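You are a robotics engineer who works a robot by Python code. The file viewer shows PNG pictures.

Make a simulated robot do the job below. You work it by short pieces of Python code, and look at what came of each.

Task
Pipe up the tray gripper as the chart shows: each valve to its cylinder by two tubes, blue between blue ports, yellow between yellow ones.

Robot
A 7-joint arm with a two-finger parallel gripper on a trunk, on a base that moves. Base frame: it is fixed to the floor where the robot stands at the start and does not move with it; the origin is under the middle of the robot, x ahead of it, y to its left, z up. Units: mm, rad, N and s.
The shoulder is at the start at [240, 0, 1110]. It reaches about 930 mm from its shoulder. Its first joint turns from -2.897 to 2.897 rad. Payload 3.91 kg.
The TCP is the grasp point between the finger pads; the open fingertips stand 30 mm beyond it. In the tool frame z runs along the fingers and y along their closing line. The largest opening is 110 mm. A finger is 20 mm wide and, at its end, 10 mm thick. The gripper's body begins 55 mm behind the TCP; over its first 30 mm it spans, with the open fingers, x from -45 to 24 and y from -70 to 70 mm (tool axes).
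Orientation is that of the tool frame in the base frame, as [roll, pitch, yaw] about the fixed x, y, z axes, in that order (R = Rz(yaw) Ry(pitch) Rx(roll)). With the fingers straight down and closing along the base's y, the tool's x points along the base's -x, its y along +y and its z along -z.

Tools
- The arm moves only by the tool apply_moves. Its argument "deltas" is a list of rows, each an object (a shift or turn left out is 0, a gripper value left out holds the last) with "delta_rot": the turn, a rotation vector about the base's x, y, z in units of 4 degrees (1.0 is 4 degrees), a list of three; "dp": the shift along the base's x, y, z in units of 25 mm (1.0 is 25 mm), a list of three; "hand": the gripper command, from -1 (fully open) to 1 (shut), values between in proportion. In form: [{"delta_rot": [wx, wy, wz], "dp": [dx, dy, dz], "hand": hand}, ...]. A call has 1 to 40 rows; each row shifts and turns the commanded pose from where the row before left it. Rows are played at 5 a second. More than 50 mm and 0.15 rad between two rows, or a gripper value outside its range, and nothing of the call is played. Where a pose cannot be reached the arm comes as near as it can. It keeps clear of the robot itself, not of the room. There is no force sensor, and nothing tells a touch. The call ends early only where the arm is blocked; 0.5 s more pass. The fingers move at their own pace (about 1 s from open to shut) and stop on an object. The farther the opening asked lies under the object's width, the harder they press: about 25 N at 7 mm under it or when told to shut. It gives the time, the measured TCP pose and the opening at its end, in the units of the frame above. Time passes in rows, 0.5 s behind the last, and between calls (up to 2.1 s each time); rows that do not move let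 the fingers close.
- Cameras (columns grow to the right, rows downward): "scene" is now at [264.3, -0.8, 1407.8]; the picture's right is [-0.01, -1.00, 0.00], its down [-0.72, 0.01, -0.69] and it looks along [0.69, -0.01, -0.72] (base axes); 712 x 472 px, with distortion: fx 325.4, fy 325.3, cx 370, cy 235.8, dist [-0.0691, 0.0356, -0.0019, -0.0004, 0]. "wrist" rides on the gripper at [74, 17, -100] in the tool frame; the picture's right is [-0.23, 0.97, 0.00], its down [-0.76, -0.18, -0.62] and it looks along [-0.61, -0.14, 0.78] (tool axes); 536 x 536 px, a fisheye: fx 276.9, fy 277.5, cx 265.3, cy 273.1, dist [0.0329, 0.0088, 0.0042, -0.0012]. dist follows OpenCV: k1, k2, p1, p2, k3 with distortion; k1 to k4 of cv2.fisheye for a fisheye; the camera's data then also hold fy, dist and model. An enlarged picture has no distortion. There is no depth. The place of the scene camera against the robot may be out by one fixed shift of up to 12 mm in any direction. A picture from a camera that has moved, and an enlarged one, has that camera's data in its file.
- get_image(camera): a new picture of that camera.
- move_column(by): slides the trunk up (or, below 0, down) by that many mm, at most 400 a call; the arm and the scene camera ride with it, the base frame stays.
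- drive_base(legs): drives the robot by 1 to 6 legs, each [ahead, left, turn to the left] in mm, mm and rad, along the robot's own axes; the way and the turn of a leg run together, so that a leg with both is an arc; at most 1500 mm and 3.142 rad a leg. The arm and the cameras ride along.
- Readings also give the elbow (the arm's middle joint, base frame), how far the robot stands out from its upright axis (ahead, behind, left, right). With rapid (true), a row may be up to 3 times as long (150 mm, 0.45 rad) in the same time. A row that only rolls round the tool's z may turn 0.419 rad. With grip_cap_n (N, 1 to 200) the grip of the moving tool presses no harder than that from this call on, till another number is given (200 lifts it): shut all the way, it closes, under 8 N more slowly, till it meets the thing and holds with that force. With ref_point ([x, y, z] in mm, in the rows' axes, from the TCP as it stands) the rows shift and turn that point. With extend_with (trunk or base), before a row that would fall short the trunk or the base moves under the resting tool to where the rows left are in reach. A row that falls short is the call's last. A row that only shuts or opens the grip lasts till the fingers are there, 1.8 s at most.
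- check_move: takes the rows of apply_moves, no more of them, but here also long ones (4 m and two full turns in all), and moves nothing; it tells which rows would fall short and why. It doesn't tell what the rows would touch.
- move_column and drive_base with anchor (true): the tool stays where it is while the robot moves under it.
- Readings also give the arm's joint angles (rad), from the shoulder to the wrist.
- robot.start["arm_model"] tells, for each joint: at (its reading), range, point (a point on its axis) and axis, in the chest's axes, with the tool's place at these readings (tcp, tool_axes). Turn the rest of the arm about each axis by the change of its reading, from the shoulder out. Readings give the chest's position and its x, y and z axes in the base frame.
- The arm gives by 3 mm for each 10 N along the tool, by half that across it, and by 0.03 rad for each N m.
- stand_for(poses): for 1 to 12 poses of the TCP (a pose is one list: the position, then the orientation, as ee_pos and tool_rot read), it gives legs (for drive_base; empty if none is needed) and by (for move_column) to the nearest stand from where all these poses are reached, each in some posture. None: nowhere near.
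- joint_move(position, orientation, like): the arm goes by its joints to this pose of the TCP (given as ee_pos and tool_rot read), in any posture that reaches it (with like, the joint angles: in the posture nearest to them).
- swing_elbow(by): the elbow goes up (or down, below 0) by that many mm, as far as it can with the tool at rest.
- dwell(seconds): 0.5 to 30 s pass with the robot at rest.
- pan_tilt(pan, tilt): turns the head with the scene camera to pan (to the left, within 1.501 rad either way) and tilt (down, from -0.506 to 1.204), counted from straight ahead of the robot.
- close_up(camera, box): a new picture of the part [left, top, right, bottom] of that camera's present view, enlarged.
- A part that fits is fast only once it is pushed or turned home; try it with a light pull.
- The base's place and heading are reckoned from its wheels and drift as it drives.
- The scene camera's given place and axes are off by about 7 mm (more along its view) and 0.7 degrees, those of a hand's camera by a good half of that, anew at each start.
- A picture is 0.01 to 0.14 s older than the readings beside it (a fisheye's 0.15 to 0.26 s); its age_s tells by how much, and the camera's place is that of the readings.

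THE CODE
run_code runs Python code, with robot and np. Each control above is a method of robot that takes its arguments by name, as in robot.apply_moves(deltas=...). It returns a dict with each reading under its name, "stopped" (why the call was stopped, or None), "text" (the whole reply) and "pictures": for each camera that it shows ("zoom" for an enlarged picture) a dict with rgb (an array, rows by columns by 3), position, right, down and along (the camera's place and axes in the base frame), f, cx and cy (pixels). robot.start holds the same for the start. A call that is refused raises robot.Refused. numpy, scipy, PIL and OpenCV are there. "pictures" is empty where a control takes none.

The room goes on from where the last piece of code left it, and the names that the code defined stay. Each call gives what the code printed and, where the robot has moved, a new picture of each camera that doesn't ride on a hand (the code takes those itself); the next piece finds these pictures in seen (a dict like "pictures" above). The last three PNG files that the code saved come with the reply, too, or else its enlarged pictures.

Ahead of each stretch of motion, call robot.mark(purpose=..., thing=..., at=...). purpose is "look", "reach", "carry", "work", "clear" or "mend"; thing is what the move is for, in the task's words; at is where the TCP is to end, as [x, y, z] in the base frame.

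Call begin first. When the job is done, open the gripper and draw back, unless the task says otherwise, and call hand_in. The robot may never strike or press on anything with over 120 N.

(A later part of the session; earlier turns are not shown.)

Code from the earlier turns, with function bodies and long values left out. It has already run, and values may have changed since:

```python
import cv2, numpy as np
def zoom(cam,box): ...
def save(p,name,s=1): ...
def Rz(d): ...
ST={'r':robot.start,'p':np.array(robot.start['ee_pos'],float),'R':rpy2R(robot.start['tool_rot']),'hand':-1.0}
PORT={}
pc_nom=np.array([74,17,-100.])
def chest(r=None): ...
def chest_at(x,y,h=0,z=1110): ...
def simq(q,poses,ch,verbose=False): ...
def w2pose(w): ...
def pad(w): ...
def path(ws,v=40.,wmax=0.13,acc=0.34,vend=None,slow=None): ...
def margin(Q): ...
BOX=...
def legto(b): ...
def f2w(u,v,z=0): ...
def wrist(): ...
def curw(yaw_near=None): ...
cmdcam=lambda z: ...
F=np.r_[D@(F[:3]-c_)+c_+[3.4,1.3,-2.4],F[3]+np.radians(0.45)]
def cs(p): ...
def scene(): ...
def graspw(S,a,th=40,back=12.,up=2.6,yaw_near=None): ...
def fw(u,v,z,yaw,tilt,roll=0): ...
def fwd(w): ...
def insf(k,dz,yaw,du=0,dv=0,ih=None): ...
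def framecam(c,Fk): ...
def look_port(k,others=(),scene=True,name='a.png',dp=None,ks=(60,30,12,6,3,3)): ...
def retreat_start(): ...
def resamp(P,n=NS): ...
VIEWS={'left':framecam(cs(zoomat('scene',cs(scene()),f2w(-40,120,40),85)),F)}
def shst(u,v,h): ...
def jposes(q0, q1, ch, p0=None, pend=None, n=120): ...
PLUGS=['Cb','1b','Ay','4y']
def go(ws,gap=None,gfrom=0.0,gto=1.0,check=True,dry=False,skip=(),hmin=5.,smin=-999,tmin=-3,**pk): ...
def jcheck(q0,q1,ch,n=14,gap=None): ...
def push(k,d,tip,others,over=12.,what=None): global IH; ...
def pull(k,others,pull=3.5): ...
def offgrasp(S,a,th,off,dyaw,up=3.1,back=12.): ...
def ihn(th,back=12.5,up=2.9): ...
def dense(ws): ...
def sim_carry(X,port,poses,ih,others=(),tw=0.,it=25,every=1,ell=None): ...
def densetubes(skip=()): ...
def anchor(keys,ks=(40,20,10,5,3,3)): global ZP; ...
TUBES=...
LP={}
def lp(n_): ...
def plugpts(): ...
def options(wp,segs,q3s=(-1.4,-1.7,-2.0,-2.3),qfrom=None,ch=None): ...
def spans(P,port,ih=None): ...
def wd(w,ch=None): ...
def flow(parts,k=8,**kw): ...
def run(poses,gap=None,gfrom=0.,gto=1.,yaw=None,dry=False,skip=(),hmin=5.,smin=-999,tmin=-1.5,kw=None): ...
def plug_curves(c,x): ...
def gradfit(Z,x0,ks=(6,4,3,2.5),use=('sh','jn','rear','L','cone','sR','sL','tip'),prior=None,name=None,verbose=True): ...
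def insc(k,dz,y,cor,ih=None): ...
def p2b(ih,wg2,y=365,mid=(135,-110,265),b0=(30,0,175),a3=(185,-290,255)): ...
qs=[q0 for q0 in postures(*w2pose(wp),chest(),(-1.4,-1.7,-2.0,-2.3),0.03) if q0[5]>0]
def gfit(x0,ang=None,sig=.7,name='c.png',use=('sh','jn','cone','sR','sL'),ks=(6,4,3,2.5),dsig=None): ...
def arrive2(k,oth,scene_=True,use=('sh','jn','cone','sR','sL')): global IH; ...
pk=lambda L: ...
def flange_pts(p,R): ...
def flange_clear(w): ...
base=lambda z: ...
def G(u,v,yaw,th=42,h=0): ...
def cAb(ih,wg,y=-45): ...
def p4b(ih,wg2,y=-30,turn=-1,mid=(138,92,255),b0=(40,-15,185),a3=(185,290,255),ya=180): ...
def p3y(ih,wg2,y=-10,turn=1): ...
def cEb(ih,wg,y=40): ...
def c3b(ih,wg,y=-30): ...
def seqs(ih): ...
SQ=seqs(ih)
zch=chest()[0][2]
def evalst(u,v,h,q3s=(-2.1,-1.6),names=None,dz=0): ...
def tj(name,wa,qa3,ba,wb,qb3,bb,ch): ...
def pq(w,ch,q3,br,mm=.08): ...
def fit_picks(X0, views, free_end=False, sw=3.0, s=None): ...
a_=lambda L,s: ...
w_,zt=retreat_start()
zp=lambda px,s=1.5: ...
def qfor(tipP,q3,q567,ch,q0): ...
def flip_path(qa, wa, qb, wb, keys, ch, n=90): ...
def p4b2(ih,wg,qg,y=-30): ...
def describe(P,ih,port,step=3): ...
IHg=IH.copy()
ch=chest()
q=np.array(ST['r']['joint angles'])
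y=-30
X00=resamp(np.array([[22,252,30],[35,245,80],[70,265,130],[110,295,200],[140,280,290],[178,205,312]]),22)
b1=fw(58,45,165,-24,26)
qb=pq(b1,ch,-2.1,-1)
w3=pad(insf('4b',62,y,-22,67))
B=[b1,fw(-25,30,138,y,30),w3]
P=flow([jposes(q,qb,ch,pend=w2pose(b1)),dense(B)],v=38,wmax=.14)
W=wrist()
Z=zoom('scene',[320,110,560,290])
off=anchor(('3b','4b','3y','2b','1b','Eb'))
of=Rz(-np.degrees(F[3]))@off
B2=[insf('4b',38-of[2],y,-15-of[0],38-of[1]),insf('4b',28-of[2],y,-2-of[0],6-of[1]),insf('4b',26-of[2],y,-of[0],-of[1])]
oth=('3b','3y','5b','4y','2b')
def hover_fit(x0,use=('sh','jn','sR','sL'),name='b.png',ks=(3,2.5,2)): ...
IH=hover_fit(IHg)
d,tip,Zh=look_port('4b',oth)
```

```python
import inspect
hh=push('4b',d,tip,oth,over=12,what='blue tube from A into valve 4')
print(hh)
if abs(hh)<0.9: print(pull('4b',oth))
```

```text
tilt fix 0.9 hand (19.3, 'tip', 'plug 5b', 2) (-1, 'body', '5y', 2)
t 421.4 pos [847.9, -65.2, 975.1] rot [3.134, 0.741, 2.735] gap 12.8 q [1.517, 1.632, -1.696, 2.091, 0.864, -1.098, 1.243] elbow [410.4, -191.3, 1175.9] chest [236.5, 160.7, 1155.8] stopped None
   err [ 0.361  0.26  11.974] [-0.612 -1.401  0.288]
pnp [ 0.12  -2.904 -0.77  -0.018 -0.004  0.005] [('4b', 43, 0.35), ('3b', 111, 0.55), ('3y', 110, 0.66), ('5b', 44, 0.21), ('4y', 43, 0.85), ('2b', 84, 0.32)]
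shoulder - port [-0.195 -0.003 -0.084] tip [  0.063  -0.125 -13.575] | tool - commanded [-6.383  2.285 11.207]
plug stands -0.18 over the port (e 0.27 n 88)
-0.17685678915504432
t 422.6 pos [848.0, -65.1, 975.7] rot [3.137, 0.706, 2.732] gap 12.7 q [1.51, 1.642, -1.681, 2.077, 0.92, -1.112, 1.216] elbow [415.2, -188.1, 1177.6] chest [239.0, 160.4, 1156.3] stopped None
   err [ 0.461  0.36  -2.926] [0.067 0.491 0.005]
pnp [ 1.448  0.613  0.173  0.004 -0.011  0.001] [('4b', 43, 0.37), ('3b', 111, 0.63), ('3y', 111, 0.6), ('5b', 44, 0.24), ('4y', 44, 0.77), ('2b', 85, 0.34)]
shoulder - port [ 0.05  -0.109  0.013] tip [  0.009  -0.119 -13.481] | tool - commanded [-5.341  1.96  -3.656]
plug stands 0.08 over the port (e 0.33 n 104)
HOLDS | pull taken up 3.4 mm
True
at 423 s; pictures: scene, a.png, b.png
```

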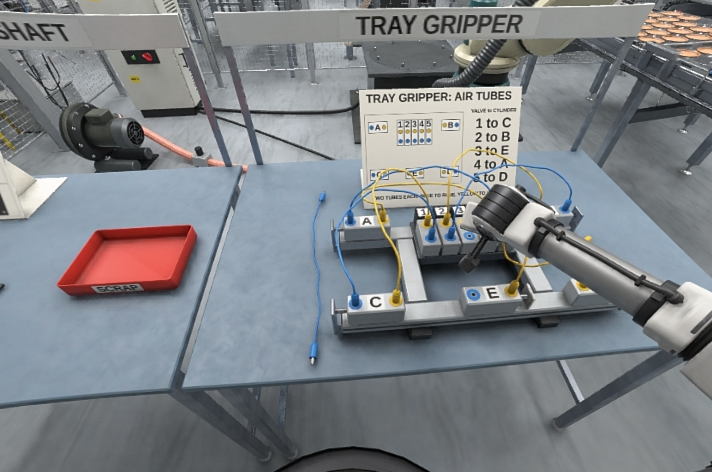

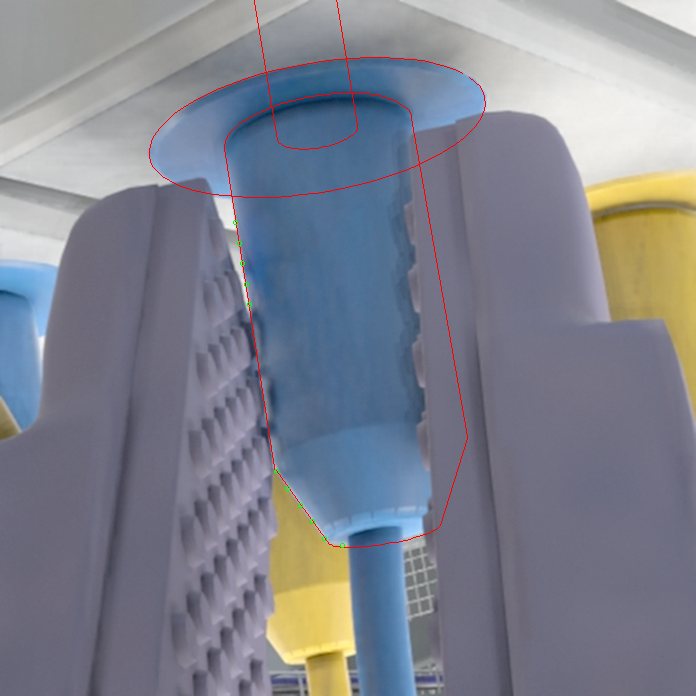

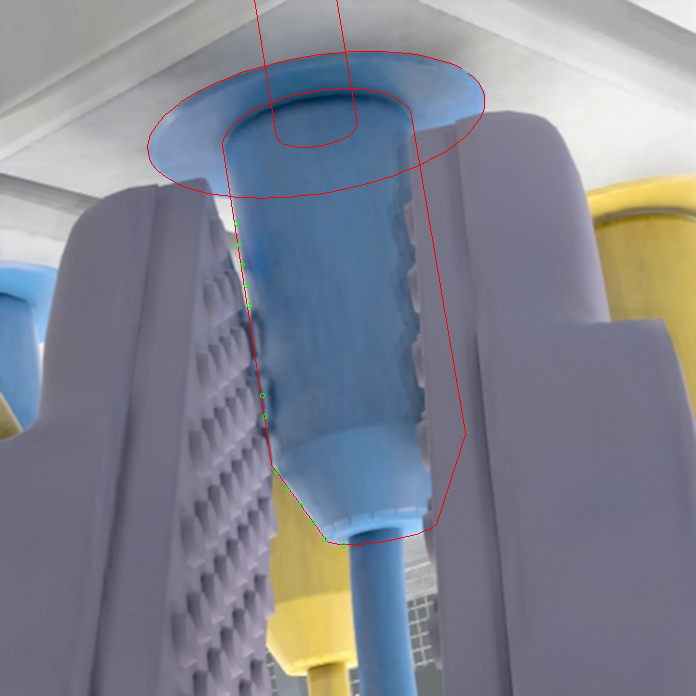

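```python
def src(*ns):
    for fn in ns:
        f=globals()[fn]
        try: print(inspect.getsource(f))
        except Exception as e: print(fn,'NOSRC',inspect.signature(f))
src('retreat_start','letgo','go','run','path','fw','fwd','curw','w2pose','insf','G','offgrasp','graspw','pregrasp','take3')
```

```text
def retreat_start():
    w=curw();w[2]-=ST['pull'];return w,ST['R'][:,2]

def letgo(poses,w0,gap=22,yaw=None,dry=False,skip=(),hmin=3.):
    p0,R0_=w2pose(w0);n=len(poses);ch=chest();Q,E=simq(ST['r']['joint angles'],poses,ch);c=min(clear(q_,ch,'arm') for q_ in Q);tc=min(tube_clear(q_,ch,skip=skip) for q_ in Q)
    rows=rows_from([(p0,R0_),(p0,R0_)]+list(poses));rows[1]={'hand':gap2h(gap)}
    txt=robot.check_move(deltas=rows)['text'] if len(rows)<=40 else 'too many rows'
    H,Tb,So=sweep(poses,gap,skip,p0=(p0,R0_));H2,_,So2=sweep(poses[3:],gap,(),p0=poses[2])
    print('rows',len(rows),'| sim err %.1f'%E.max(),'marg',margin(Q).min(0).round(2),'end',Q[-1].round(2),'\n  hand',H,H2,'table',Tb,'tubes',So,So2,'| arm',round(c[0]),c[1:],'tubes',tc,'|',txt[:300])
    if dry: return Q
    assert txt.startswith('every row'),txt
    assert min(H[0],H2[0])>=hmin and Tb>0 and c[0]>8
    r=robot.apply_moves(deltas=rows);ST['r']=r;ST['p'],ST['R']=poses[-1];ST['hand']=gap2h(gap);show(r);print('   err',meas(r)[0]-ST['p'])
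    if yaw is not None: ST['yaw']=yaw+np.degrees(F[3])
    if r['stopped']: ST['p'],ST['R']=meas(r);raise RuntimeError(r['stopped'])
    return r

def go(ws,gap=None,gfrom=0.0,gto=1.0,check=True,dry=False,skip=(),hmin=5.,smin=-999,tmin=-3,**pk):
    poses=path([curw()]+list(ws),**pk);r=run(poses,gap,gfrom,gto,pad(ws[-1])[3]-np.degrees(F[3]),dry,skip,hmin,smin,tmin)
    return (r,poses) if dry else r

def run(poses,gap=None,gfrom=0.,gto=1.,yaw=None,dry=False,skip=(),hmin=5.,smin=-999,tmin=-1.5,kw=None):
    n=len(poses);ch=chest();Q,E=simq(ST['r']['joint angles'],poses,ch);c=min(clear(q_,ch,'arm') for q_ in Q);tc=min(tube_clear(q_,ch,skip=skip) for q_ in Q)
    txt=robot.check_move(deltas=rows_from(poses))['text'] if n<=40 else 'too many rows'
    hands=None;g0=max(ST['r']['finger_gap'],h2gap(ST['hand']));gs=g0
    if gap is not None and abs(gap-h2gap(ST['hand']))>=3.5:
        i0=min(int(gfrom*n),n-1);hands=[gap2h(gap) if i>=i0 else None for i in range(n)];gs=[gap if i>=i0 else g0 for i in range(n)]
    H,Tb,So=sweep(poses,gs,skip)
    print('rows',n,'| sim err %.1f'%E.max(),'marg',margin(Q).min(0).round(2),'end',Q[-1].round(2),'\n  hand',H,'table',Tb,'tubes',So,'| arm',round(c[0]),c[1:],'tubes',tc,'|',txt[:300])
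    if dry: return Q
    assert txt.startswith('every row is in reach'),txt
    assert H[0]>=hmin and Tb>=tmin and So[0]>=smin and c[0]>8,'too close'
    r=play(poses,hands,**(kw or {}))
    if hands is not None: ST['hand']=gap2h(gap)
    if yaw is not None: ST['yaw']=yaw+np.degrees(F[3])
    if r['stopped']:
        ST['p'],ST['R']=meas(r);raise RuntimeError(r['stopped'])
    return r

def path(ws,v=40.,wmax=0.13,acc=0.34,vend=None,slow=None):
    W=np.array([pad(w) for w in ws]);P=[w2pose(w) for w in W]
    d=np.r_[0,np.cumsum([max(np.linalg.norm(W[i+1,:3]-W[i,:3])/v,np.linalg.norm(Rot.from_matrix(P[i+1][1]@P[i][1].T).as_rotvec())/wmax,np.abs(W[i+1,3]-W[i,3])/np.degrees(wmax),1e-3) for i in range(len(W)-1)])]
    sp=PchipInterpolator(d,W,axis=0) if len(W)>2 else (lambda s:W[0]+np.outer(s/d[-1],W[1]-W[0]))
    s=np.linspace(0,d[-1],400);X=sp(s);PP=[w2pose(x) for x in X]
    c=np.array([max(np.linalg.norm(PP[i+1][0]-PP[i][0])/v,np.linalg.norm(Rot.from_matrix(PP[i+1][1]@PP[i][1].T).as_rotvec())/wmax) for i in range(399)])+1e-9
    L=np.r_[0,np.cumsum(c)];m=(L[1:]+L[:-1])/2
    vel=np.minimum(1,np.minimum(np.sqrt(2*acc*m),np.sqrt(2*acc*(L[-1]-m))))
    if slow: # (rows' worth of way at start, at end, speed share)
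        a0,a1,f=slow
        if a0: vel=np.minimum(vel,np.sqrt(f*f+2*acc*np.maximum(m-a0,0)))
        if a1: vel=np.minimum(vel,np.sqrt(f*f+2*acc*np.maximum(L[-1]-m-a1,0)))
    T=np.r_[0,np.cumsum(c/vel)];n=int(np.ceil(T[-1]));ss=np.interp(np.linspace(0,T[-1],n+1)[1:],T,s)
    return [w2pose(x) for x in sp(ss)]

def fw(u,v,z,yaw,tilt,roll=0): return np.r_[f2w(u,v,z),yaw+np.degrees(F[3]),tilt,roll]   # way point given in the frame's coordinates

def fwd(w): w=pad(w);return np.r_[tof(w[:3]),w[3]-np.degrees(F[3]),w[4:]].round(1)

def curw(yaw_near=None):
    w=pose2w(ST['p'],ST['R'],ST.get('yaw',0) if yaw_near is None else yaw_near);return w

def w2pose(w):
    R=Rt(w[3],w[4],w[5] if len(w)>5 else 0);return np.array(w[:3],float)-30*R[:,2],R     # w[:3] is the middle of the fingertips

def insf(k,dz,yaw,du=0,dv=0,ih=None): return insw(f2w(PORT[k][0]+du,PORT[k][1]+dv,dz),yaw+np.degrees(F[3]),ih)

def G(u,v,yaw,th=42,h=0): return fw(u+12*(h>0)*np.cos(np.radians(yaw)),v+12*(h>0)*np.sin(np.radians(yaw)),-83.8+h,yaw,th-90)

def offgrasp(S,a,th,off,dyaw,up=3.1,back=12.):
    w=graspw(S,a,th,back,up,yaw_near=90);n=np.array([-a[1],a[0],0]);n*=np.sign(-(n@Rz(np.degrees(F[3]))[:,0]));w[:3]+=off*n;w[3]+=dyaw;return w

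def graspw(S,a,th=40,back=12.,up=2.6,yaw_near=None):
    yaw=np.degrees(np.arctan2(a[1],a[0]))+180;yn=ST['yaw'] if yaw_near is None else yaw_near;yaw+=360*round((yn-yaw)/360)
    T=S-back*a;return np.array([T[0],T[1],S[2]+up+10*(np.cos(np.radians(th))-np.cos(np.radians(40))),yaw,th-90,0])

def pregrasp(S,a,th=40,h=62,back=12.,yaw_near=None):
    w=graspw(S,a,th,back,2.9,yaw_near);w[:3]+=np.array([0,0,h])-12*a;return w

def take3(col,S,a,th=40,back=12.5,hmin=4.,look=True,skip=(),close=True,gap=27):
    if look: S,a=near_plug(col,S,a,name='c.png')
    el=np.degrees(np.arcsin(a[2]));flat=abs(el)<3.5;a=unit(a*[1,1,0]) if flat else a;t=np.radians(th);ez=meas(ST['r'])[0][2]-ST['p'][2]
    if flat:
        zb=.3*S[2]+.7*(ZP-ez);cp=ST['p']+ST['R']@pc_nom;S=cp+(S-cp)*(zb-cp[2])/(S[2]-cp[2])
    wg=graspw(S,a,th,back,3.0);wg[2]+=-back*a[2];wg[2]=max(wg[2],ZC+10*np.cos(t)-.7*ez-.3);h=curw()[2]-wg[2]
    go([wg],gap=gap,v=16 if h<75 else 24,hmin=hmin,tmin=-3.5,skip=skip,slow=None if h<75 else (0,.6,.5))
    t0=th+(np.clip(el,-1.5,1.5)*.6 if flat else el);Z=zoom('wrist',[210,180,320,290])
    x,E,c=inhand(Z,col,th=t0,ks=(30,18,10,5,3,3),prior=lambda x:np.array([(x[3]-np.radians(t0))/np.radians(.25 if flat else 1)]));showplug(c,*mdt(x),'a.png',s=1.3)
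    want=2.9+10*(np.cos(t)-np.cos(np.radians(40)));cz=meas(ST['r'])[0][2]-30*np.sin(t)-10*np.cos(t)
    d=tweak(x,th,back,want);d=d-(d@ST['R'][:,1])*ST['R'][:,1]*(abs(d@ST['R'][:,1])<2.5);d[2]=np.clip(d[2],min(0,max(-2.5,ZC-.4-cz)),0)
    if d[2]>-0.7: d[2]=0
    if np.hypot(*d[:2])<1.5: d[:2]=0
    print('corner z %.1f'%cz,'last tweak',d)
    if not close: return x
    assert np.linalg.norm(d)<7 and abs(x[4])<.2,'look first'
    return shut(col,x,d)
at 423 s; pictures: none, as the robot has not moved
```

```python
np.set_printoptions(precision=1,suppress=True,linewidth=170)
print({k:np.round(v,1).tolist() for k,v in PORT.items()})
print({k:(np.round(v,0).tolist() if hasattr(v,'__len__') else v) for k,v in BOX.items()} if isinstance(BOX,dict) else BOX)
for k,X in TUBES.items(): print(k,np.round(resamp(np.array(X),9),0).astype(int).tolist())
print(LP)
print(PLUGS)
np.set_printoptions(precision=3,suppress=True,linewidth=170)
```

```text
{'1y': [0.0, 84.3], '1b': [-42.1, 84.3], '2y': [0.0, 42.2], '2b': [-42.1, 42.2], '3y': [0.0, 0.0], '3b': [-42.1, 0.0], '4y': [0.0, -42.2], '4b': [-42.1, -42.2], '5y': [0.0, -84.3], '5b': [-42.1, -84.3], 'Ab': [22.1, 251.9], 'Ay': [22.1, 179.6], 'By': [22.1, -179.6], 'Bb': [22.1, -251.9], 'Cb': [-188.6, 251.9], 'Cy': [-188.6, 179.6], 'Eb': [-188.6, 36.1], 'Ey': [-188.6, -36.1], 'Dy': [-188.6, -179.6], 'Db': [-188.6, -251.9]}
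{'table': [-283, 416, -570, 570, -130, -92], 'table2': [-300, 400, 590, 1600, -130, -92], 'tray': [-110, 170, 640, 1000, -92, -50], 'fbeam': [-209, -169, -280, 280, -92, -42], 'rbeam': [2, 42, -280, 280, -92, -42], 'xb1': [-169, 2, 105, 140, -72, -42], 'xb2': [-169, 2, -140, -105, -72, -42], 'C': [-207, -170, 165, 266, -42, 0], 'D': [-207, -170, -266, -165, -42, 0], 'E': [-207, -170, -51, 51, -42, 0], 'A': [4, 40, 165, 266, -42, 0], 'B': [4, 40, -266, -165, -42, 0], 'pC': [-211, -167, 266, 296, -75, -3], 'pD': [-210, -167, -296, -266, -75, -3], 'pA': [1, 43, 266, 296, -75, -3], 'pB': [1, 43, -296, -266, -75, -3], 'pE': [-204, -170, -82, -51, -42, -5], 'valves': [-62.0, 19.0, -104.0, 104.0, -72.0, -0.0], 'coils': [19, 53, -102, 102, -72, 4], 'post1': [408, 428, 521, 543, -92, 500], 'post2': [402, 425, -542, -520, -92, 500], 'sign': [394, 425, -570, 570, 257, 355], 'sign2': [394, 425, 600, 1600, 257, 355], 'post3': [402, 425, 620, 650, -92, 355], 'foot': [166, 346, -212, 212, -92, -88], 'f1': [-222, -209, 113, 151, -93, -75], 'f2': [-222, -209, -151, -113, -93, -75], 'vbase': [-69, 58, -110, 110, -72, -36]}
1b [[-189, 252, 30], [-163, 262, 62], [-119, 278, 66], [-72, 281, 73], [-36, 253, 85], [-8, 218, 99], [0, 172, 102], [-10, 127, 98], [-30, 92, 74], [-42, 84, 30]]
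4y [[22, 180, 30], [23, 211, 56], [64, 224, 45], [98, 194, 38], [102, 147, 41], [92, 101, 46], [75, 58, 56], [49, 20, 66], [18, -15, 64], [0, -42, 30]]
1y [[-189, 180, 30], [-170, 174, 71], [-131, 184, 93], [-89, 201, 106], [-43, 207, 117], [1, 197, 128], [31, 163, 129], [30, 122, 108], [12, 95, 74], [0, 84, 30]]
5b [[-189, -252, 30], [-161, -246, 40], [-140, -254, -2], [-114, -234, -39], [-79, -214, -66], [-40, -186, -59], [-21, -157, -28], [-13, -134, 14], [-26, -109, 49], [-42, -84, 30]]
2y [[22, -180, 30], [43, -171, 66], [78, -147, 79], [105, -112, 91], [112, -73, 110], [110, -29, 119], [83, 8, 115], [55, 32, 91], [16, 43, 72], [0, 42, 30]]
5y [[-189, -180, 30], [-174, -160, 66], [-161, -116, 72], [-151, -70, 72], [-137, -25, 72], [-102, 2, 84], [-59, -4, 100], [-23, -33, 98], [-4, -67, 73], [0, -84, 30]]
2b [[22, -252, 30], [46, -240, 67], [61, -200, 89], [82, -157, 86], [84, -110, 90], [63, -67, 96], [35, -29, 105], [10, 7, 92], [-24, 34, 72], [-42, 42, 30]]
3y [[-189, -36, 30], [-172, -53, 68], [-138, -85, 73], [-112, -116, 50], [-95, -146, 17], [-83, -168, -20], [-73, -197, -56], [-62, -236, -80], [-43, -279, -86], [-16, -318, -86]]
4b [[22, 252, 30], [44, 231, 65], [80, 205, 58], [113, 200, 23], [134, 202, -20], [143, 235, -53], [157, 277, -74], [178, 320, -77], [217, 347, -80], [265, 356, -86]]
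{'R2r': (array([ 107.2, -500.7,  -86.5]), np.float64(-90.46557574445477)), 'YR3n': (array([-192.6, -314.1,  -86.5]), np.float64(-181.77147581027654)), 'YR3f': (array([ 289.1, -330.1,  -86.5]), np.float64(-1.5017486982360582)), 'YR1n': (array([-114.3, -423.8,  -86.5]), np.float64(-183.42183671610525)), 'YR1f': (array([ 366.1, -457.4,  -86.5]), np.float64(-2.624733042952411)), 'YR2n': (array([-182.8, -465.4,  -86.5]), np.float64(-183.57393061311106)), 'YR2f': (array([ 292.1, -399.8,  -86.5]), np.float64(8.01852545960398)), 'R1n': (array([-152.3, -529.8,  -86.5]), np.float64(-180.3118727132143)), 'R1f': (array([ 329.8, -532.6,  -86.5]), np.float64(-0.2653711278817191)), 'L1n': (array([-167.8,  454.4,  -86.5]), np.float64(166.47795328465907)), 'L2n': (array([-245.3,  342.7,  -86.5]), np.float64(165.46904235249718)), 'YR3t': (array([   0.6, -342.9,  -86.5]), np.float64(-56.0377992345835))}
['Cb', '1b', 'Ay', '4y', 'Cy', '1y', 'Db', '5b', 'By', '2y', 'Dy', '5y', 'Bb', '2b', 'Ey', 'Ab', '4b']
at 423 s; pictures: none, as the robot has not moved
```

```python
W=wrist()
Zs=zoom('scene',[400,130,620,300])
from PIL import Image
Image.fromarray(W['rgb']).resize((1072,1072),Image.LANCZOS).save('a.png');Image.fromarray(Zs['rgb']).save('b.png')
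print(fwd(curw()),ST['r']['joint angles'])
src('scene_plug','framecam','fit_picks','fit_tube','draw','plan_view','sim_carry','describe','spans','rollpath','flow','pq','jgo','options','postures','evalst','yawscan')
```

```text
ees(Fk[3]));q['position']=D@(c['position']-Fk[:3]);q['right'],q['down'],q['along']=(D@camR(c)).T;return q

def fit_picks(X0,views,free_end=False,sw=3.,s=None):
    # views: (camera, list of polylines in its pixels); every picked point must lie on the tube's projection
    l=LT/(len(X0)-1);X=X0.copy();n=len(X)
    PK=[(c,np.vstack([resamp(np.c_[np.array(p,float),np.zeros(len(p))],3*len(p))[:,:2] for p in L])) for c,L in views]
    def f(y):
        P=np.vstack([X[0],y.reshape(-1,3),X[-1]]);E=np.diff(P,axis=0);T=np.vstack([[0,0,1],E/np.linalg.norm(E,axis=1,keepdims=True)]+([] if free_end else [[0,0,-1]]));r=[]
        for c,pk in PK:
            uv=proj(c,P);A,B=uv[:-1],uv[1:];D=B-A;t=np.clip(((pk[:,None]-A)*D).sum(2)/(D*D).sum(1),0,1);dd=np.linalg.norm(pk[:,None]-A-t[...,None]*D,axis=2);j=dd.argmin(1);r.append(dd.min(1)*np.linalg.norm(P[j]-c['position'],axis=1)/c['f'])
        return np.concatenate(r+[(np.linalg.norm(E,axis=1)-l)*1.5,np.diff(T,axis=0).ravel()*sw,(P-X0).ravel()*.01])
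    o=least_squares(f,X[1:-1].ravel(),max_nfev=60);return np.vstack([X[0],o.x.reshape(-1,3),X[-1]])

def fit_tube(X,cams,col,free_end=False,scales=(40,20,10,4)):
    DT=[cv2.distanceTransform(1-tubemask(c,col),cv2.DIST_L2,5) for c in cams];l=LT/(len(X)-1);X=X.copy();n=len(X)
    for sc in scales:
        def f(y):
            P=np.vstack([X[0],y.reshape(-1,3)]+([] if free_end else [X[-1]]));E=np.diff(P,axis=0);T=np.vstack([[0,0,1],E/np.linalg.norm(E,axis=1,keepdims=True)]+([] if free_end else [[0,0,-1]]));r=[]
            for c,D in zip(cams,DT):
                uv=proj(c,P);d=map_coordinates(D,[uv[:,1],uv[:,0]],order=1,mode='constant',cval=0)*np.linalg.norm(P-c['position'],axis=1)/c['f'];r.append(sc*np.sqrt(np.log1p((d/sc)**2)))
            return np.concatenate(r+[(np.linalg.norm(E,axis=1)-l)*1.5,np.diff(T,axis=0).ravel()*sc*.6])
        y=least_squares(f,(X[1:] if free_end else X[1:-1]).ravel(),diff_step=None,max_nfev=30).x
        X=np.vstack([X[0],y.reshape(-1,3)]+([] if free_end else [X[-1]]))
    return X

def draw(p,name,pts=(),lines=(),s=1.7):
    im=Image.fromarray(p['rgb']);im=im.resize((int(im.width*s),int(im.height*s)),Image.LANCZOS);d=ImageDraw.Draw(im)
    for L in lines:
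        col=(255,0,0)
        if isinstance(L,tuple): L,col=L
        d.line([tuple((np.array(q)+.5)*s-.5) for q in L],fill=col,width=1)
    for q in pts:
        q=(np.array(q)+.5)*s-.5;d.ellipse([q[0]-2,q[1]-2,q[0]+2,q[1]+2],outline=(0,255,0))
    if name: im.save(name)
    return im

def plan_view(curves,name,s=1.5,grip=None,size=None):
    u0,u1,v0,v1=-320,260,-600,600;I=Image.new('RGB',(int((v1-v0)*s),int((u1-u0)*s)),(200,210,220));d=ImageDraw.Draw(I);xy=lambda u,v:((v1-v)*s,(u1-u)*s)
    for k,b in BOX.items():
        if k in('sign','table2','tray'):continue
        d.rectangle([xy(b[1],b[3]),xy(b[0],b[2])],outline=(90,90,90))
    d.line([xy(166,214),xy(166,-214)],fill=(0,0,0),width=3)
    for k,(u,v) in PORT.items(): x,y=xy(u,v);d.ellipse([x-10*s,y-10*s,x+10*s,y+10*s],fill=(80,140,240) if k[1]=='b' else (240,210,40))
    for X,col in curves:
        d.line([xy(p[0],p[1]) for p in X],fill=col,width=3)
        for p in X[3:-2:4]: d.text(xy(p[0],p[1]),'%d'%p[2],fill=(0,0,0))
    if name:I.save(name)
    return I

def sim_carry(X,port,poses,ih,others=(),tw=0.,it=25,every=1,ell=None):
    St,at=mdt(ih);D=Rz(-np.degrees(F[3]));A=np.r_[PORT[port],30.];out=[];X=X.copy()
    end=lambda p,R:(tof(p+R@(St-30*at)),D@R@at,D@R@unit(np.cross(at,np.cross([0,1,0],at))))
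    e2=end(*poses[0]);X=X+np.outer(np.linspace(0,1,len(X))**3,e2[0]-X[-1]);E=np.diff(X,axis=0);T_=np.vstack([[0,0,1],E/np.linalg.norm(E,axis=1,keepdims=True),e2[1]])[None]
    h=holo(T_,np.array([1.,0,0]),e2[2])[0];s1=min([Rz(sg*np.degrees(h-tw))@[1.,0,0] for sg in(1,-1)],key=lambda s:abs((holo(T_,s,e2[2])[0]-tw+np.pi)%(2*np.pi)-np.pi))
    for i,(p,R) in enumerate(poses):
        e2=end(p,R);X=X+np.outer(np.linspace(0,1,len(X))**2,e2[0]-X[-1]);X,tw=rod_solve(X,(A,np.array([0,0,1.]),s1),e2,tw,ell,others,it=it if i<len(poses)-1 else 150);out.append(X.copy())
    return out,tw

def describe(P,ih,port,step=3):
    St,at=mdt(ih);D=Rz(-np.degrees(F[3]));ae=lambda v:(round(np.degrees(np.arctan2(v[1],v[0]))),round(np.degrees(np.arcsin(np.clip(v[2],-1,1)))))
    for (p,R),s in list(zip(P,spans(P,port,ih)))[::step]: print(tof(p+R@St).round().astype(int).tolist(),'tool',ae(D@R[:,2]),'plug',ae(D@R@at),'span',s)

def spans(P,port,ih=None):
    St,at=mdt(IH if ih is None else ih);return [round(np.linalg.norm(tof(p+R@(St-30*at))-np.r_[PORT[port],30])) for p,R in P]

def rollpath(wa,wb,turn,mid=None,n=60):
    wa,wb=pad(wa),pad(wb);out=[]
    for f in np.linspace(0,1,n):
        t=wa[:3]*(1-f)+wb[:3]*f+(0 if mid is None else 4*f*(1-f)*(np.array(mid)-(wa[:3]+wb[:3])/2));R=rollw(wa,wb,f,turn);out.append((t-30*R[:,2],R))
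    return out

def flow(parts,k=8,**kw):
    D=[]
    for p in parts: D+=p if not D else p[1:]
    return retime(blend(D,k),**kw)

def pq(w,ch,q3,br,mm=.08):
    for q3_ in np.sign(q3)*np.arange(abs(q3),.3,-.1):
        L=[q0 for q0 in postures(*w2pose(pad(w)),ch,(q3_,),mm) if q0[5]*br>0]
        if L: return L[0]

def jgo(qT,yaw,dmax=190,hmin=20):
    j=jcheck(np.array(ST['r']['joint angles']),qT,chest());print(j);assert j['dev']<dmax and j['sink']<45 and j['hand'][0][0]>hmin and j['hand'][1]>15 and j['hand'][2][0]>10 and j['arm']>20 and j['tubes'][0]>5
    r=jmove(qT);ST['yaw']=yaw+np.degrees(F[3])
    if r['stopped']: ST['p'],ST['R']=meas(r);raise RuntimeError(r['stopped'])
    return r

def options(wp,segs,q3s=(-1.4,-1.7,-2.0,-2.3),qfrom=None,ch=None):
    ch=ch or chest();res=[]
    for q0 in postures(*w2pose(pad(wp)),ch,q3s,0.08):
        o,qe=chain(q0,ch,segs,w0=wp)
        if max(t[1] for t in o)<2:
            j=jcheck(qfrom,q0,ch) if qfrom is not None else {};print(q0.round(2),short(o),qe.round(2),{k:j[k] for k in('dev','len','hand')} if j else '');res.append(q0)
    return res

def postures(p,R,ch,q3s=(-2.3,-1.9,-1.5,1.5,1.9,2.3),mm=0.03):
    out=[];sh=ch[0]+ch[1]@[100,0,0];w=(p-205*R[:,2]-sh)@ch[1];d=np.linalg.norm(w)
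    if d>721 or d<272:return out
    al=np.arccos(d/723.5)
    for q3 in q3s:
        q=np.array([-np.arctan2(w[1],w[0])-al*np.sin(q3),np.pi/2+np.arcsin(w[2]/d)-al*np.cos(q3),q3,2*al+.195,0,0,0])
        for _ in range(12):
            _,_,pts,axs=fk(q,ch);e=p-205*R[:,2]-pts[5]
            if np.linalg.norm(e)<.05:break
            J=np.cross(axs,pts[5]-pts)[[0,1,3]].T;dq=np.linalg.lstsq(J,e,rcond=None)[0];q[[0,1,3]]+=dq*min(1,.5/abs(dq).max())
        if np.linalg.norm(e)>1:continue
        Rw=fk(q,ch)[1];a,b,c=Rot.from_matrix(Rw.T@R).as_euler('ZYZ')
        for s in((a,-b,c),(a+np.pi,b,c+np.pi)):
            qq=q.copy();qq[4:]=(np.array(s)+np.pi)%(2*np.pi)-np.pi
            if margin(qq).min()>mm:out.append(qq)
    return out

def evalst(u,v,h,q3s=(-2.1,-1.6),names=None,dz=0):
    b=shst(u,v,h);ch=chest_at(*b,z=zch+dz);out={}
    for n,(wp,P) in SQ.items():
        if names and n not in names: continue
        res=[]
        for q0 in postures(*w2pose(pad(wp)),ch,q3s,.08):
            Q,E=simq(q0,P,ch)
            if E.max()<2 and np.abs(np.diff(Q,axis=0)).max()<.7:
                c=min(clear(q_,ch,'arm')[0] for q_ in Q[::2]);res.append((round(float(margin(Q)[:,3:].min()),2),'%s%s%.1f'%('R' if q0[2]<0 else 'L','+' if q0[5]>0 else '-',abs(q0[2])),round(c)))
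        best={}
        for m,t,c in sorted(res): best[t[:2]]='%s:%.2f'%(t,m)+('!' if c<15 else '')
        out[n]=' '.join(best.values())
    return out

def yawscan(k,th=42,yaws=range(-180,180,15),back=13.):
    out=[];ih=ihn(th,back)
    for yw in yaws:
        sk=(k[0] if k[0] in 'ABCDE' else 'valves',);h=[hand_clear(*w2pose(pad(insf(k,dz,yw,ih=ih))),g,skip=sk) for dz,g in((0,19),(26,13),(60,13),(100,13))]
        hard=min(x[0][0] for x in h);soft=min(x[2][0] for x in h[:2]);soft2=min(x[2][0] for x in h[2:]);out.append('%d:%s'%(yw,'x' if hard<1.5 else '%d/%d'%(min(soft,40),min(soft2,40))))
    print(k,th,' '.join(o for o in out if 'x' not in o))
at 423 s; pictures: a.png, b.png
```

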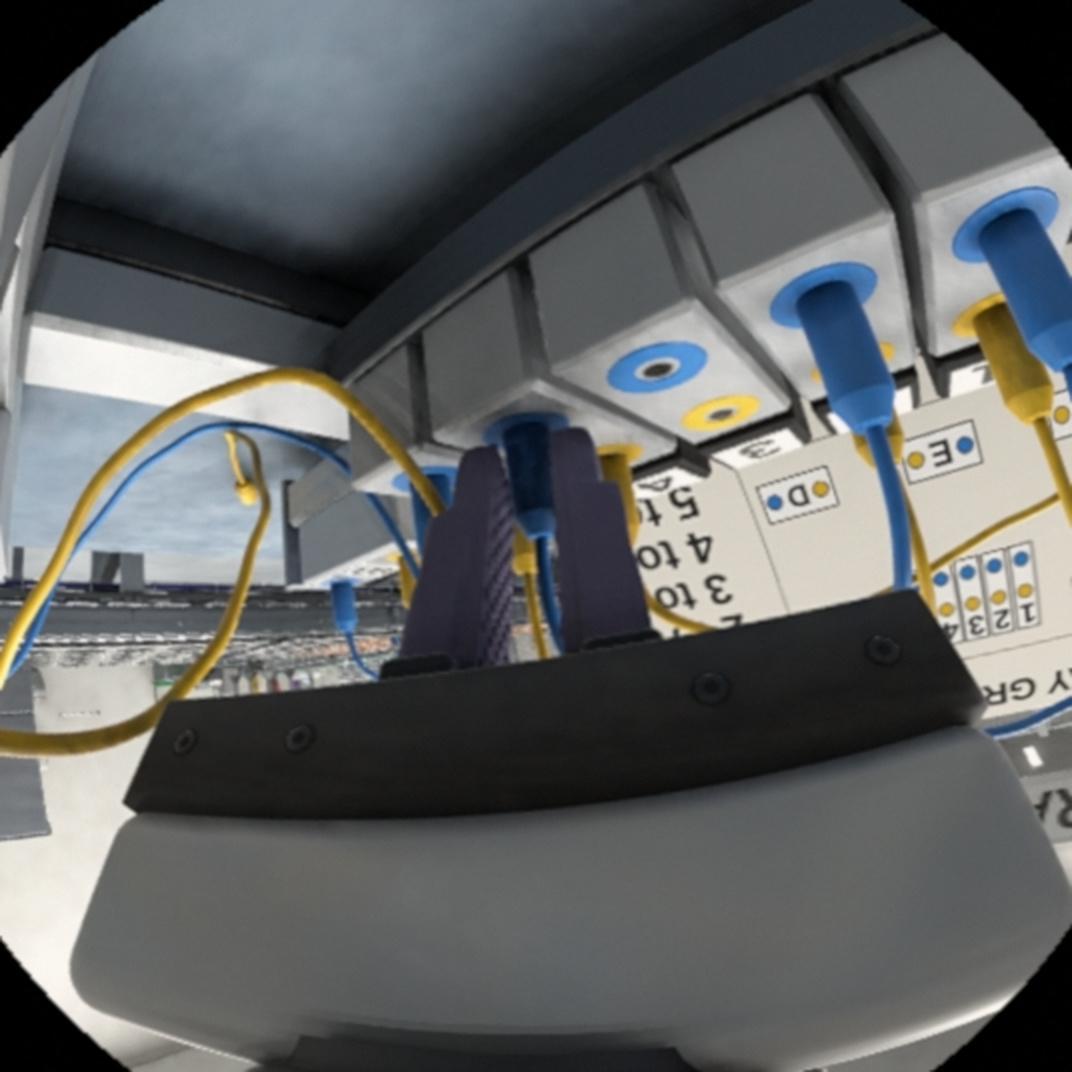

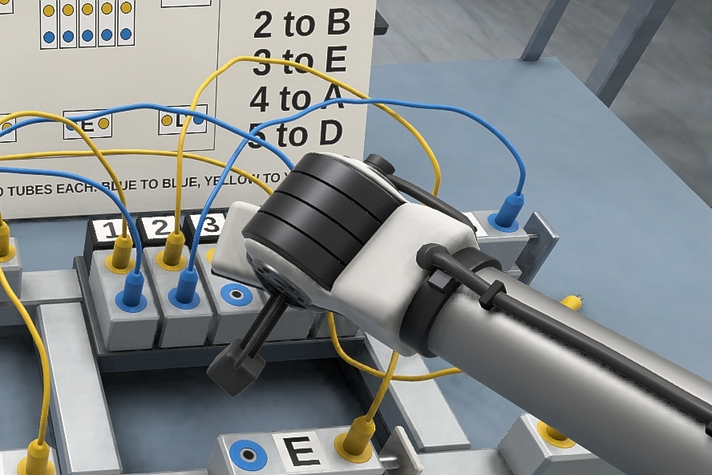

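```python
print(fwd(curw()),np.round(ST['r']['joint angles'],2))
for n,(wp,P) in SQ.items(): print(n,fwd(wp),len(P))
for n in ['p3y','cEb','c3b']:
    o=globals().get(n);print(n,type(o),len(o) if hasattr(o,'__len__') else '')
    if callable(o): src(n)
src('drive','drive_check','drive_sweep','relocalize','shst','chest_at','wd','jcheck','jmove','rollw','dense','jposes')
```

```text
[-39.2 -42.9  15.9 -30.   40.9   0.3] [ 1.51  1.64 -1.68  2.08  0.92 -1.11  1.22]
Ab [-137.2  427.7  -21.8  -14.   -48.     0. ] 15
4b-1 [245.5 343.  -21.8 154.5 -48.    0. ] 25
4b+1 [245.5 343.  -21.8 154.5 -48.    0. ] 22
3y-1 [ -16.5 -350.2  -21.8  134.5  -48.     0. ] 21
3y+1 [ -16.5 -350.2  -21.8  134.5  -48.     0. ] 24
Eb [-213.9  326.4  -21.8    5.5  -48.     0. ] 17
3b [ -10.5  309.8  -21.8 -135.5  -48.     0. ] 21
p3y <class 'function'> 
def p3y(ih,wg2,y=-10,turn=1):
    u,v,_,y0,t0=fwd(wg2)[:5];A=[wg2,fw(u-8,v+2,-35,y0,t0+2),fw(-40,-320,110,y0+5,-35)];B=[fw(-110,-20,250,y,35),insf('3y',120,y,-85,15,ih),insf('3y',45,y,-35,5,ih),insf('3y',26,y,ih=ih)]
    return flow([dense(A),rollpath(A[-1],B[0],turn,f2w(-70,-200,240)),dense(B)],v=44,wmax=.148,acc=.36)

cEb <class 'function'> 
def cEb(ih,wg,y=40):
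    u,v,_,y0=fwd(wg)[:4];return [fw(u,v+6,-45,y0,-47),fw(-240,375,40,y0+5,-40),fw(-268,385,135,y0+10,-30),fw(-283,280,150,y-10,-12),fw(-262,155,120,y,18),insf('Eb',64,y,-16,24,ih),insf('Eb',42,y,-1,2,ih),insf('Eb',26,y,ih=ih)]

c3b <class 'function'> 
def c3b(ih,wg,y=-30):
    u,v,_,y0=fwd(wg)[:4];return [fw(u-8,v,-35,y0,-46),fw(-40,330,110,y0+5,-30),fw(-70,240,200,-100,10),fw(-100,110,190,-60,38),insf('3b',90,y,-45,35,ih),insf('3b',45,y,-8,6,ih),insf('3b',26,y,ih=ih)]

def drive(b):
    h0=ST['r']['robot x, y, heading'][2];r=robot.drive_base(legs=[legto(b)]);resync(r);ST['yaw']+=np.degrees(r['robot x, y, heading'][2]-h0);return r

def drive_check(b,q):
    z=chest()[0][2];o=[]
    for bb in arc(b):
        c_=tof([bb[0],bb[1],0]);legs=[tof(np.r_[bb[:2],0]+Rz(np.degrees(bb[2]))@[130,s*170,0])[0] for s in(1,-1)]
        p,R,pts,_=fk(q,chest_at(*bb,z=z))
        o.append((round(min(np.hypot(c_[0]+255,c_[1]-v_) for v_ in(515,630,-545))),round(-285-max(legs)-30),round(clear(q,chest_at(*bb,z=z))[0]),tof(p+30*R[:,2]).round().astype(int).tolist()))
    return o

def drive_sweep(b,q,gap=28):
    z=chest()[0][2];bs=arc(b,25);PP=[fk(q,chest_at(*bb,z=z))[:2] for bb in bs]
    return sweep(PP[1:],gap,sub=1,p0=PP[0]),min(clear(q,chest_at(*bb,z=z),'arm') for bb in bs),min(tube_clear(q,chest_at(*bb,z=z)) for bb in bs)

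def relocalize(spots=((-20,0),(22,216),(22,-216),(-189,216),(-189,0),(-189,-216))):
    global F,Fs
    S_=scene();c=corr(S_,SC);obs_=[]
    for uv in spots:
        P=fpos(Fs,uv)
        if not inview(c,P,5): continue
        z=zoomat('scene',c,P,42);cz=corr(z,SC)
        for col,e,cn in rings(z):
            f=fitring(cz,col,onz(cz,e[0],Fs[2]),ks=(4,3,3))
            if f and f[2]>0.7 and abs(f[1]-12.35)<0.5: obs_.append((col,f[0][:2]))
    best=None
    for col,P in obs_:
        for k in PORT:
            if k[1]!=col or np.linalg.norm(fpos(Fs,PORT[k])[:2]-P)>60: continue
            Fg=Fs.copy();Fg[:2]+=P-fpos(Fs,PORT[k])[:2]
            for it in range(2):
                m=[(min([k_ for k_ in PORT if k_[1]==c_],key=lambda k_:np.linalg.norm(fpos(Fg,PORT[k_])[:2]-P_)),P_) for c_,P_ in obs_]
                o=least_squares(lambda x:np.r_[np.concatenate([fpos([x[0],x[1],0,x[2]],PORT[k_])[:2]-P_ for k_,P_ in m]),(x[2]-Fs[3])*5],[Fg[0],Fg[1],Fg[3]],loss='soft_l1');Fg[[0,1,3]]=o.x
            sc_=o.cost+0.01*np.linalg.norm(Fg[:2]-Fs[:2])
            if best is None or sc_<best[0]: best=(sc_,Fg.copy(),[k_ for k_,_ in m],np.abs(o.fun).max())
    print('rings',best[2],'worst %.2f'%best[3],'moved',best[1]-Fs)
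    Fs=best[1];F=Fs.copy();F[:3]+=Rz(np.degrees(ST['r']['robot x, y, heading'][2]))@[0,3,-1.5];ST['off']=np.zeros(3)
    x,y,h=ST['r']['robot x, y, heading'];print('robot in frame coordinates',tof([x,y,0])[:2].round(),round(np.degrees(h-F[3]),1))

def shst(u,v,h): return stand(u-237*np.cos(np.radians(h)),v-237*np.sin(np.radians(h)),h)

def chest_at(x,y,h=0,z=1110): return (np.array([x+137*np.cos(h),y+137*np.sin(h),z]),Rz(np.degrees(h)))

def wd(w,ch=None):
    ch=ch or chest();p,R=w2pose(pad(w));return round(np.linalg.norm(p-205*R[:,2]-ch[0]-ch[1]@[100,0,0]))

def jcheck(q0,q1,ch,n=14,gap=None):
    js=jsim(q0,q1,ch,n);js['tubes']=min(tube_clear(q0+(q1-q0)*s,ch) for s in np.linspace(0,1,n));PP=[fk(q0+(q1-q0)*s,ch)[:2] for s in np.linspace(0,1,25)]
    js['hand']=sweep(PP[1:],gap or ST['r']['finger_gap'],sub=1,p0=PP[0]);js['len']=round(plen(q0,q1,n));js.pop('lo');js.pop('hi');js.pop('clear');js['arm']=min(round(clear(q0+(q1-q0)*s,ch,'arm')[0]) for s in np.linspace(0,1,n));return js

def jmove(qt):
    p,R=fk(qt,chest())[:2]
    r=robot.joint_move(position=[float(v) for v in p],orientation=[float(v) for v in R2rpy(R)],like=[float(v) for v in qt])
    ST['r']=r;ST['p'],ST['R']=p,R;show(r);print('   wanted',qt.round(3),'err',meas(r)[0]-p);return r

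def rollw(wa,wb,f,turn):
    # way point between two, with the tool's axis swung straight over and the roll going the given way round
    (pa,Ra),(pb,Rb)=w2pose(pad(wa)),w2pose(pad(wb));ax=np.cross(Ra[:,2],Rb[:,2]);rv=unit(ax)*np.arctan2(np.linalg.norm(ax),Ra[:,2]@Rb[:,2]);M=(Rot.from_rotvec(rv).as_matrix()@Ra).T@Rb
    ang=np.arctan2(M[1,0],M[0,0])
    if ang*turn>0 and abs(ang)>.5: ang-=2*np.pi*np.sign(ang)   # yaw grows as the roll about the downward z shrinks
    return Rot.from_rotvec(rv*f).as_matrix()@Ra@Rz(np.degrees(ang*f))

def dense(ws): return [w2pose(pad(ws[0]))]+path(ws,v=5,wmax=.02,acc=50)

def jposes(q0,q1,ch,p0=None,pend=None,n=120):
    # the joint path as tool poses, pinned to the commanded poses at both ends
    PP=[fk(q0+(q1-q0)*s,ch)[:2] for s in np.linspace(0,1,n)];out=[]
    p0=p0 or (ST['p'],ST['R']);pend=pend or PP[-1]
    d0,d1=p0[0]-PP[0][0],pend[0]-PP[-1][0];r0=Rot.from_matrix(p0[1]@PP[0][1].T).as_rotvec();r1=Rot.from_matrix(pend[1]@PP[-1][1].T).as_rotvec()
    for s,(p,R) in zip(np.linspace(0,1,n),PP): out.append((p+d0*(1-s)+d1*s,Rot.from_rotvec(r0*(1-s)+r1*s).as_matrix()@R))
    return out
at 423 s; pictures: none, as the robot has not moved
```

```python
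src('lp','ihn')
ih=ihn(42)
S,a=lp('YR3t');wg=offgrasp(S,a,42,0,12);print(fwd(wg))
wp=wg.copy();wp[2]+=62;wp[:2]-=12*a[:2]
SQ={}
SQ['3y']=(wp,path([wp,wg])+p3y(ih,wg,0,1))
S,a=lp('L2n');wgE=graspw(S,a,42,yaw_near=0);wgE[3]+=14;print(fwd(wgE));wpE=wgE.copy();wpE[2]+=62;wpE[:2]-=12*a[:2]
SQ['Eb']=(wpE,path([wpE,wgE])+path([wgE]+cEb(ih,wgE,25)))
a=Rz(56+np.degrees(F[3]))@[1,0,0];S=f2w(0,345,-86.5);wg3=graspw(S,a,42,yaw_near=-120);wg3[3]-=12;print(fwd(wg3));wp3=wg3.copy();wp3[2]+=62;wp3[:2]-=12*a[:2]
SQ['3b']=(wp3,path([wp3,wg3])+path([wg3]+c3b(ih,wg3,-30)))
print(chest()[0],zch)
import time;t0=time.time()
for u,v in [(-520,-150),(-520,-50),(-520,50),(-580,-100),(-580,0),(-580,100),(-640,100),(-520,150),(-540,256)]:
    print((u,v),evalst(u,v,0),round(time.time()-t0))
```

```text
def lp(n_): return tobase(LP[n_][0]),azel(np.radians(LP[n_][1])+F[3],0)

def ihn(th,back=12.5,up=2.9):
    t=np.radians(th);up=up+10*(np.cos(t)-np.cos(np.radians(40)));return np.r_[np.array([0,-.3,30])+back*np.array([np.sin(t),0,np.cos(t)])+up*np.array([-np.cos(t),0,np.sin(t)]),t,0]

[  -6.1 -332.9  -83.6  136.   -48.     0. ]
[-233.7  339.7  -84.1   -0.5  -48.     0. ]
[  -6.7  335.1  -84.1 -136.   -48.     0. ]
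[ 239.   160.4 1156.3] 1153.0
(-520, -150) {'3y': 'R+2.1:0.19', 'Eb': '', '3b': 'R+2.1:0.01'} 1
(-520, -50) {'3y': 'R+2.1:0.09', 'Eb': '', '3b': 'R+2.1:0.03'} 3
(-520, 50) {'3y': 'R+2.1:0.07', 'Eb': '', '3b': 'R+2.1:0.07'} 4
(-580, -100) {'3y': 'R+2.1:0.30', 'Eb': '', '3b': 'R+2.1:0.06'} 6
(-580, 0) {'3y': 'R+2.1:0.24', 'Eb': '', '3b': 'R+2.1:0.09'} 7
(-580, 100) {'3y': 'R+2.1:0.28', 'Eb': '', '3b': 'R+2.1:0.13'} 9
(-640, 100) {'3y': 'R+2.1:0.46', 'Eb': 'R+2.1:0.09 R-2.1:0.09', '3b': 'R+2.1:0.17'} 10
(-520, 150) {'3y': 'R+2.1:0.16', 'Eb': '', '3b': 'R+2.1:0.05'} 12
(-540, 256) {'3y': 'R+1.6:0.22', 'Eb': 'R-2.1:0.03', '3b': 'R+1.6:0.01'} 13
at 423 s; pictures: none, as the robot has not moved
```

```python
for u,v in [(-640,200),(-660,150),(-680,150),(-700,150),(-680,100),(-700,100),(-680,50),(-660,50),(-680,200),(-660,256)]:
    print((u,v),evalst(u,v,0),[wd(w,chest_at(*shst(u,v,0),z=zch)) for w in (wg,wgE,wg3,insf('Eb',0,25,ih=ih),insf('3y',0,0,ih=ih))])
print(F,ST['r']['robot x, y, heading'])
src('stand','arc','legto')
```

```text
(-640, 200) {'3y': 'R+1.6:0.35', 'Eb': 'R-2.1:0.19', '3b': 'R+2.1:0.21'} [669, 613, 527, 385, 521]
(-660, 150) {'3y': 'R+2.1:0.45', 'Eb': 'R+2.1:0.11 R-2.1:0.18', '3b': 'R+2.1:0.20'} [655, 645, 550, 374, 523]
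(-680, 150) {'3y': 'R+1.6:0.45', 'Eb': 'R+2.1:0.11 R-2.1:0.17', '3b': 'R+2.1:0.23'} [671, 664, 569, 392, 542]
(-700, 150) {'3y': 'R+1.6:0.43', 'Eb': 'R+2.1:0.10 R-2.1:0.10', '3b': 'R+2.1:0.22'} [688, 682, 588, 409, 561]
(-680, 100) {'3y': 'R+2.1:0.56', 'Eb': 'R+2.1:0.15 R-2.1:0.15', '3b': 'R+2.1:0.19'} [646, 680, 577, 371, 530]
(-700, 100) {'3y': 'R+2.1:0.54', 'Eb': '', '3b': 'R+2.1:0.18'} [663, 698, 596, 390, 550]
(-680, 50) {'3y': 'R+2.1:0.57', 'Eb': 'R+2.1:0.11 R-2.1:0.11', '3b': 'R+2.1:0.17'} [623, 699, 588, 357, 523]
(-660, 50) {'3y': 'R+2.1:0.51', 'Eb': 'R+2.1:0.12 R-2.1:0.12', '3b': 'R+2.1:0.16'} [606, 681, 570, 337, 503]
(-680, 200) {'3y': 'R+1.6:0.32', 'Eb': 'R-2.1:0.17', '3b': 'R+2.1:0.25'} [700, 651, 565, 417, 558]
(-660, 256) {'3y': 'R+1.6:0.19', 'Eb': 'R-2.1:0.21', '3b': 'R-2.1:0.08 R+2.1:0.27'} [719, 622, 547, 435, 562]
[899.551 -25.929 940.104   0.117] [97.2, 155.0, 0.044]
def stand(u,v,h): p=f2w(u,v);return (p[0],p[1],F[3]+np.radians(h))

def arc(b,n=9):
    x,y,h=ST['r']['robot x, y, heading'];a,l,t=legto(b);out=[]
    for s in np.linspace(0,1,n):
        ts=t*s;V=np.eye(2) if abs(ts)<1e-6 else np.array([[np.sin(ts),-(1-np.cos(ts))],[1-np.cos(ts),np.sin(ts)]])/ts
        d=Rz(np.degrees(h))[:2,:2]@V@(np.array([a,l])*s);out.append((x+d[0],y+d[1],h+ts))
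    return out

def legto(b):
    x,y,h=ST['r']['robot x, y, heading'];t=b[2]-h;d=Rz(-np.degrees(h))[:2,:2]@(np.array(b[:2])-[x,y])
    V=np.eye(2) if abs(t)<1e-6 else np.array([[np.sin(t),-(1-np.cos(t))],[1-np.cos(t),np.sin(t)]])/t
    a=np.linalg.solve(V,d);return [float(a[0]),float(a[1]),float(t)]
at 423 s; pictures: none, as the robot has not moved
```

```python
bT=shst(-670,120,0);chT=chest_at(*bT,z=zch)
print(legto(bT))
qs=options(wp,[[wg]],ch=chT,q3s=(-1.5,-1.8,-2.1))
for q0 in qs:
    Q,E=simq(q0,SQ['3y'][1],chT);print(q0.round(2),'E',E.max().round(1),margin(Q).min(0).round(2),Q[-1].round(2))
w_,zt=retreat_start()
for end in [(-150,20,170,-30,30),(-140,20,200,-20,20),(-130,20,200,0,10),(-150,0,200,-30,0)]:
    wr=[w_,w_+np.r_[-20*zt+[0,0,16],0,0,0],fw(*end)];Pr=path(wr,v=36,slow=(1,0,.45));Q,E=simq(ST['r']['joint angles'],Pr,chest());qe=Q[-1]
    print(end,qe.round(2),E.max().round(1))
    for hi in [(-60,-330,130,136,-40),(-100,-300,170,120,-30),(-130,-250,190,100,-20)]:
        qT=pq(fw(*hi),chT,-1.8,+1)
        if qT is None: print('  none',hi);continue
        j=jcheck(qe,qT,chT,gap=20);print('   ',hi,qT.round(2),{k:j[k] for k in('dev','len','sink','hand','arm')})
```

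```text
[-125.59776954602495, -158.0667103913056, 0.07298925418584429]
Traceback (most recent call last):
  File "code295", line 3, in <module>
    qs=options(wp,[[wg]],ch=chT,q3s=(-1.5,-1.8,-2.1))
  File "code159", line 4, in options
    o,qe=chain(q0,ch,segs,w0=wp)
         ~~~~~^^^^^^^^^^^^^^^^^^
  File "code160", line 3, in chain
    for name,ws in segs:
        ^^^^^^^
ValueError: not enough values to unpack (expected 2, got 1)
at 423 s; pictures: none, as the robot has not moved
```

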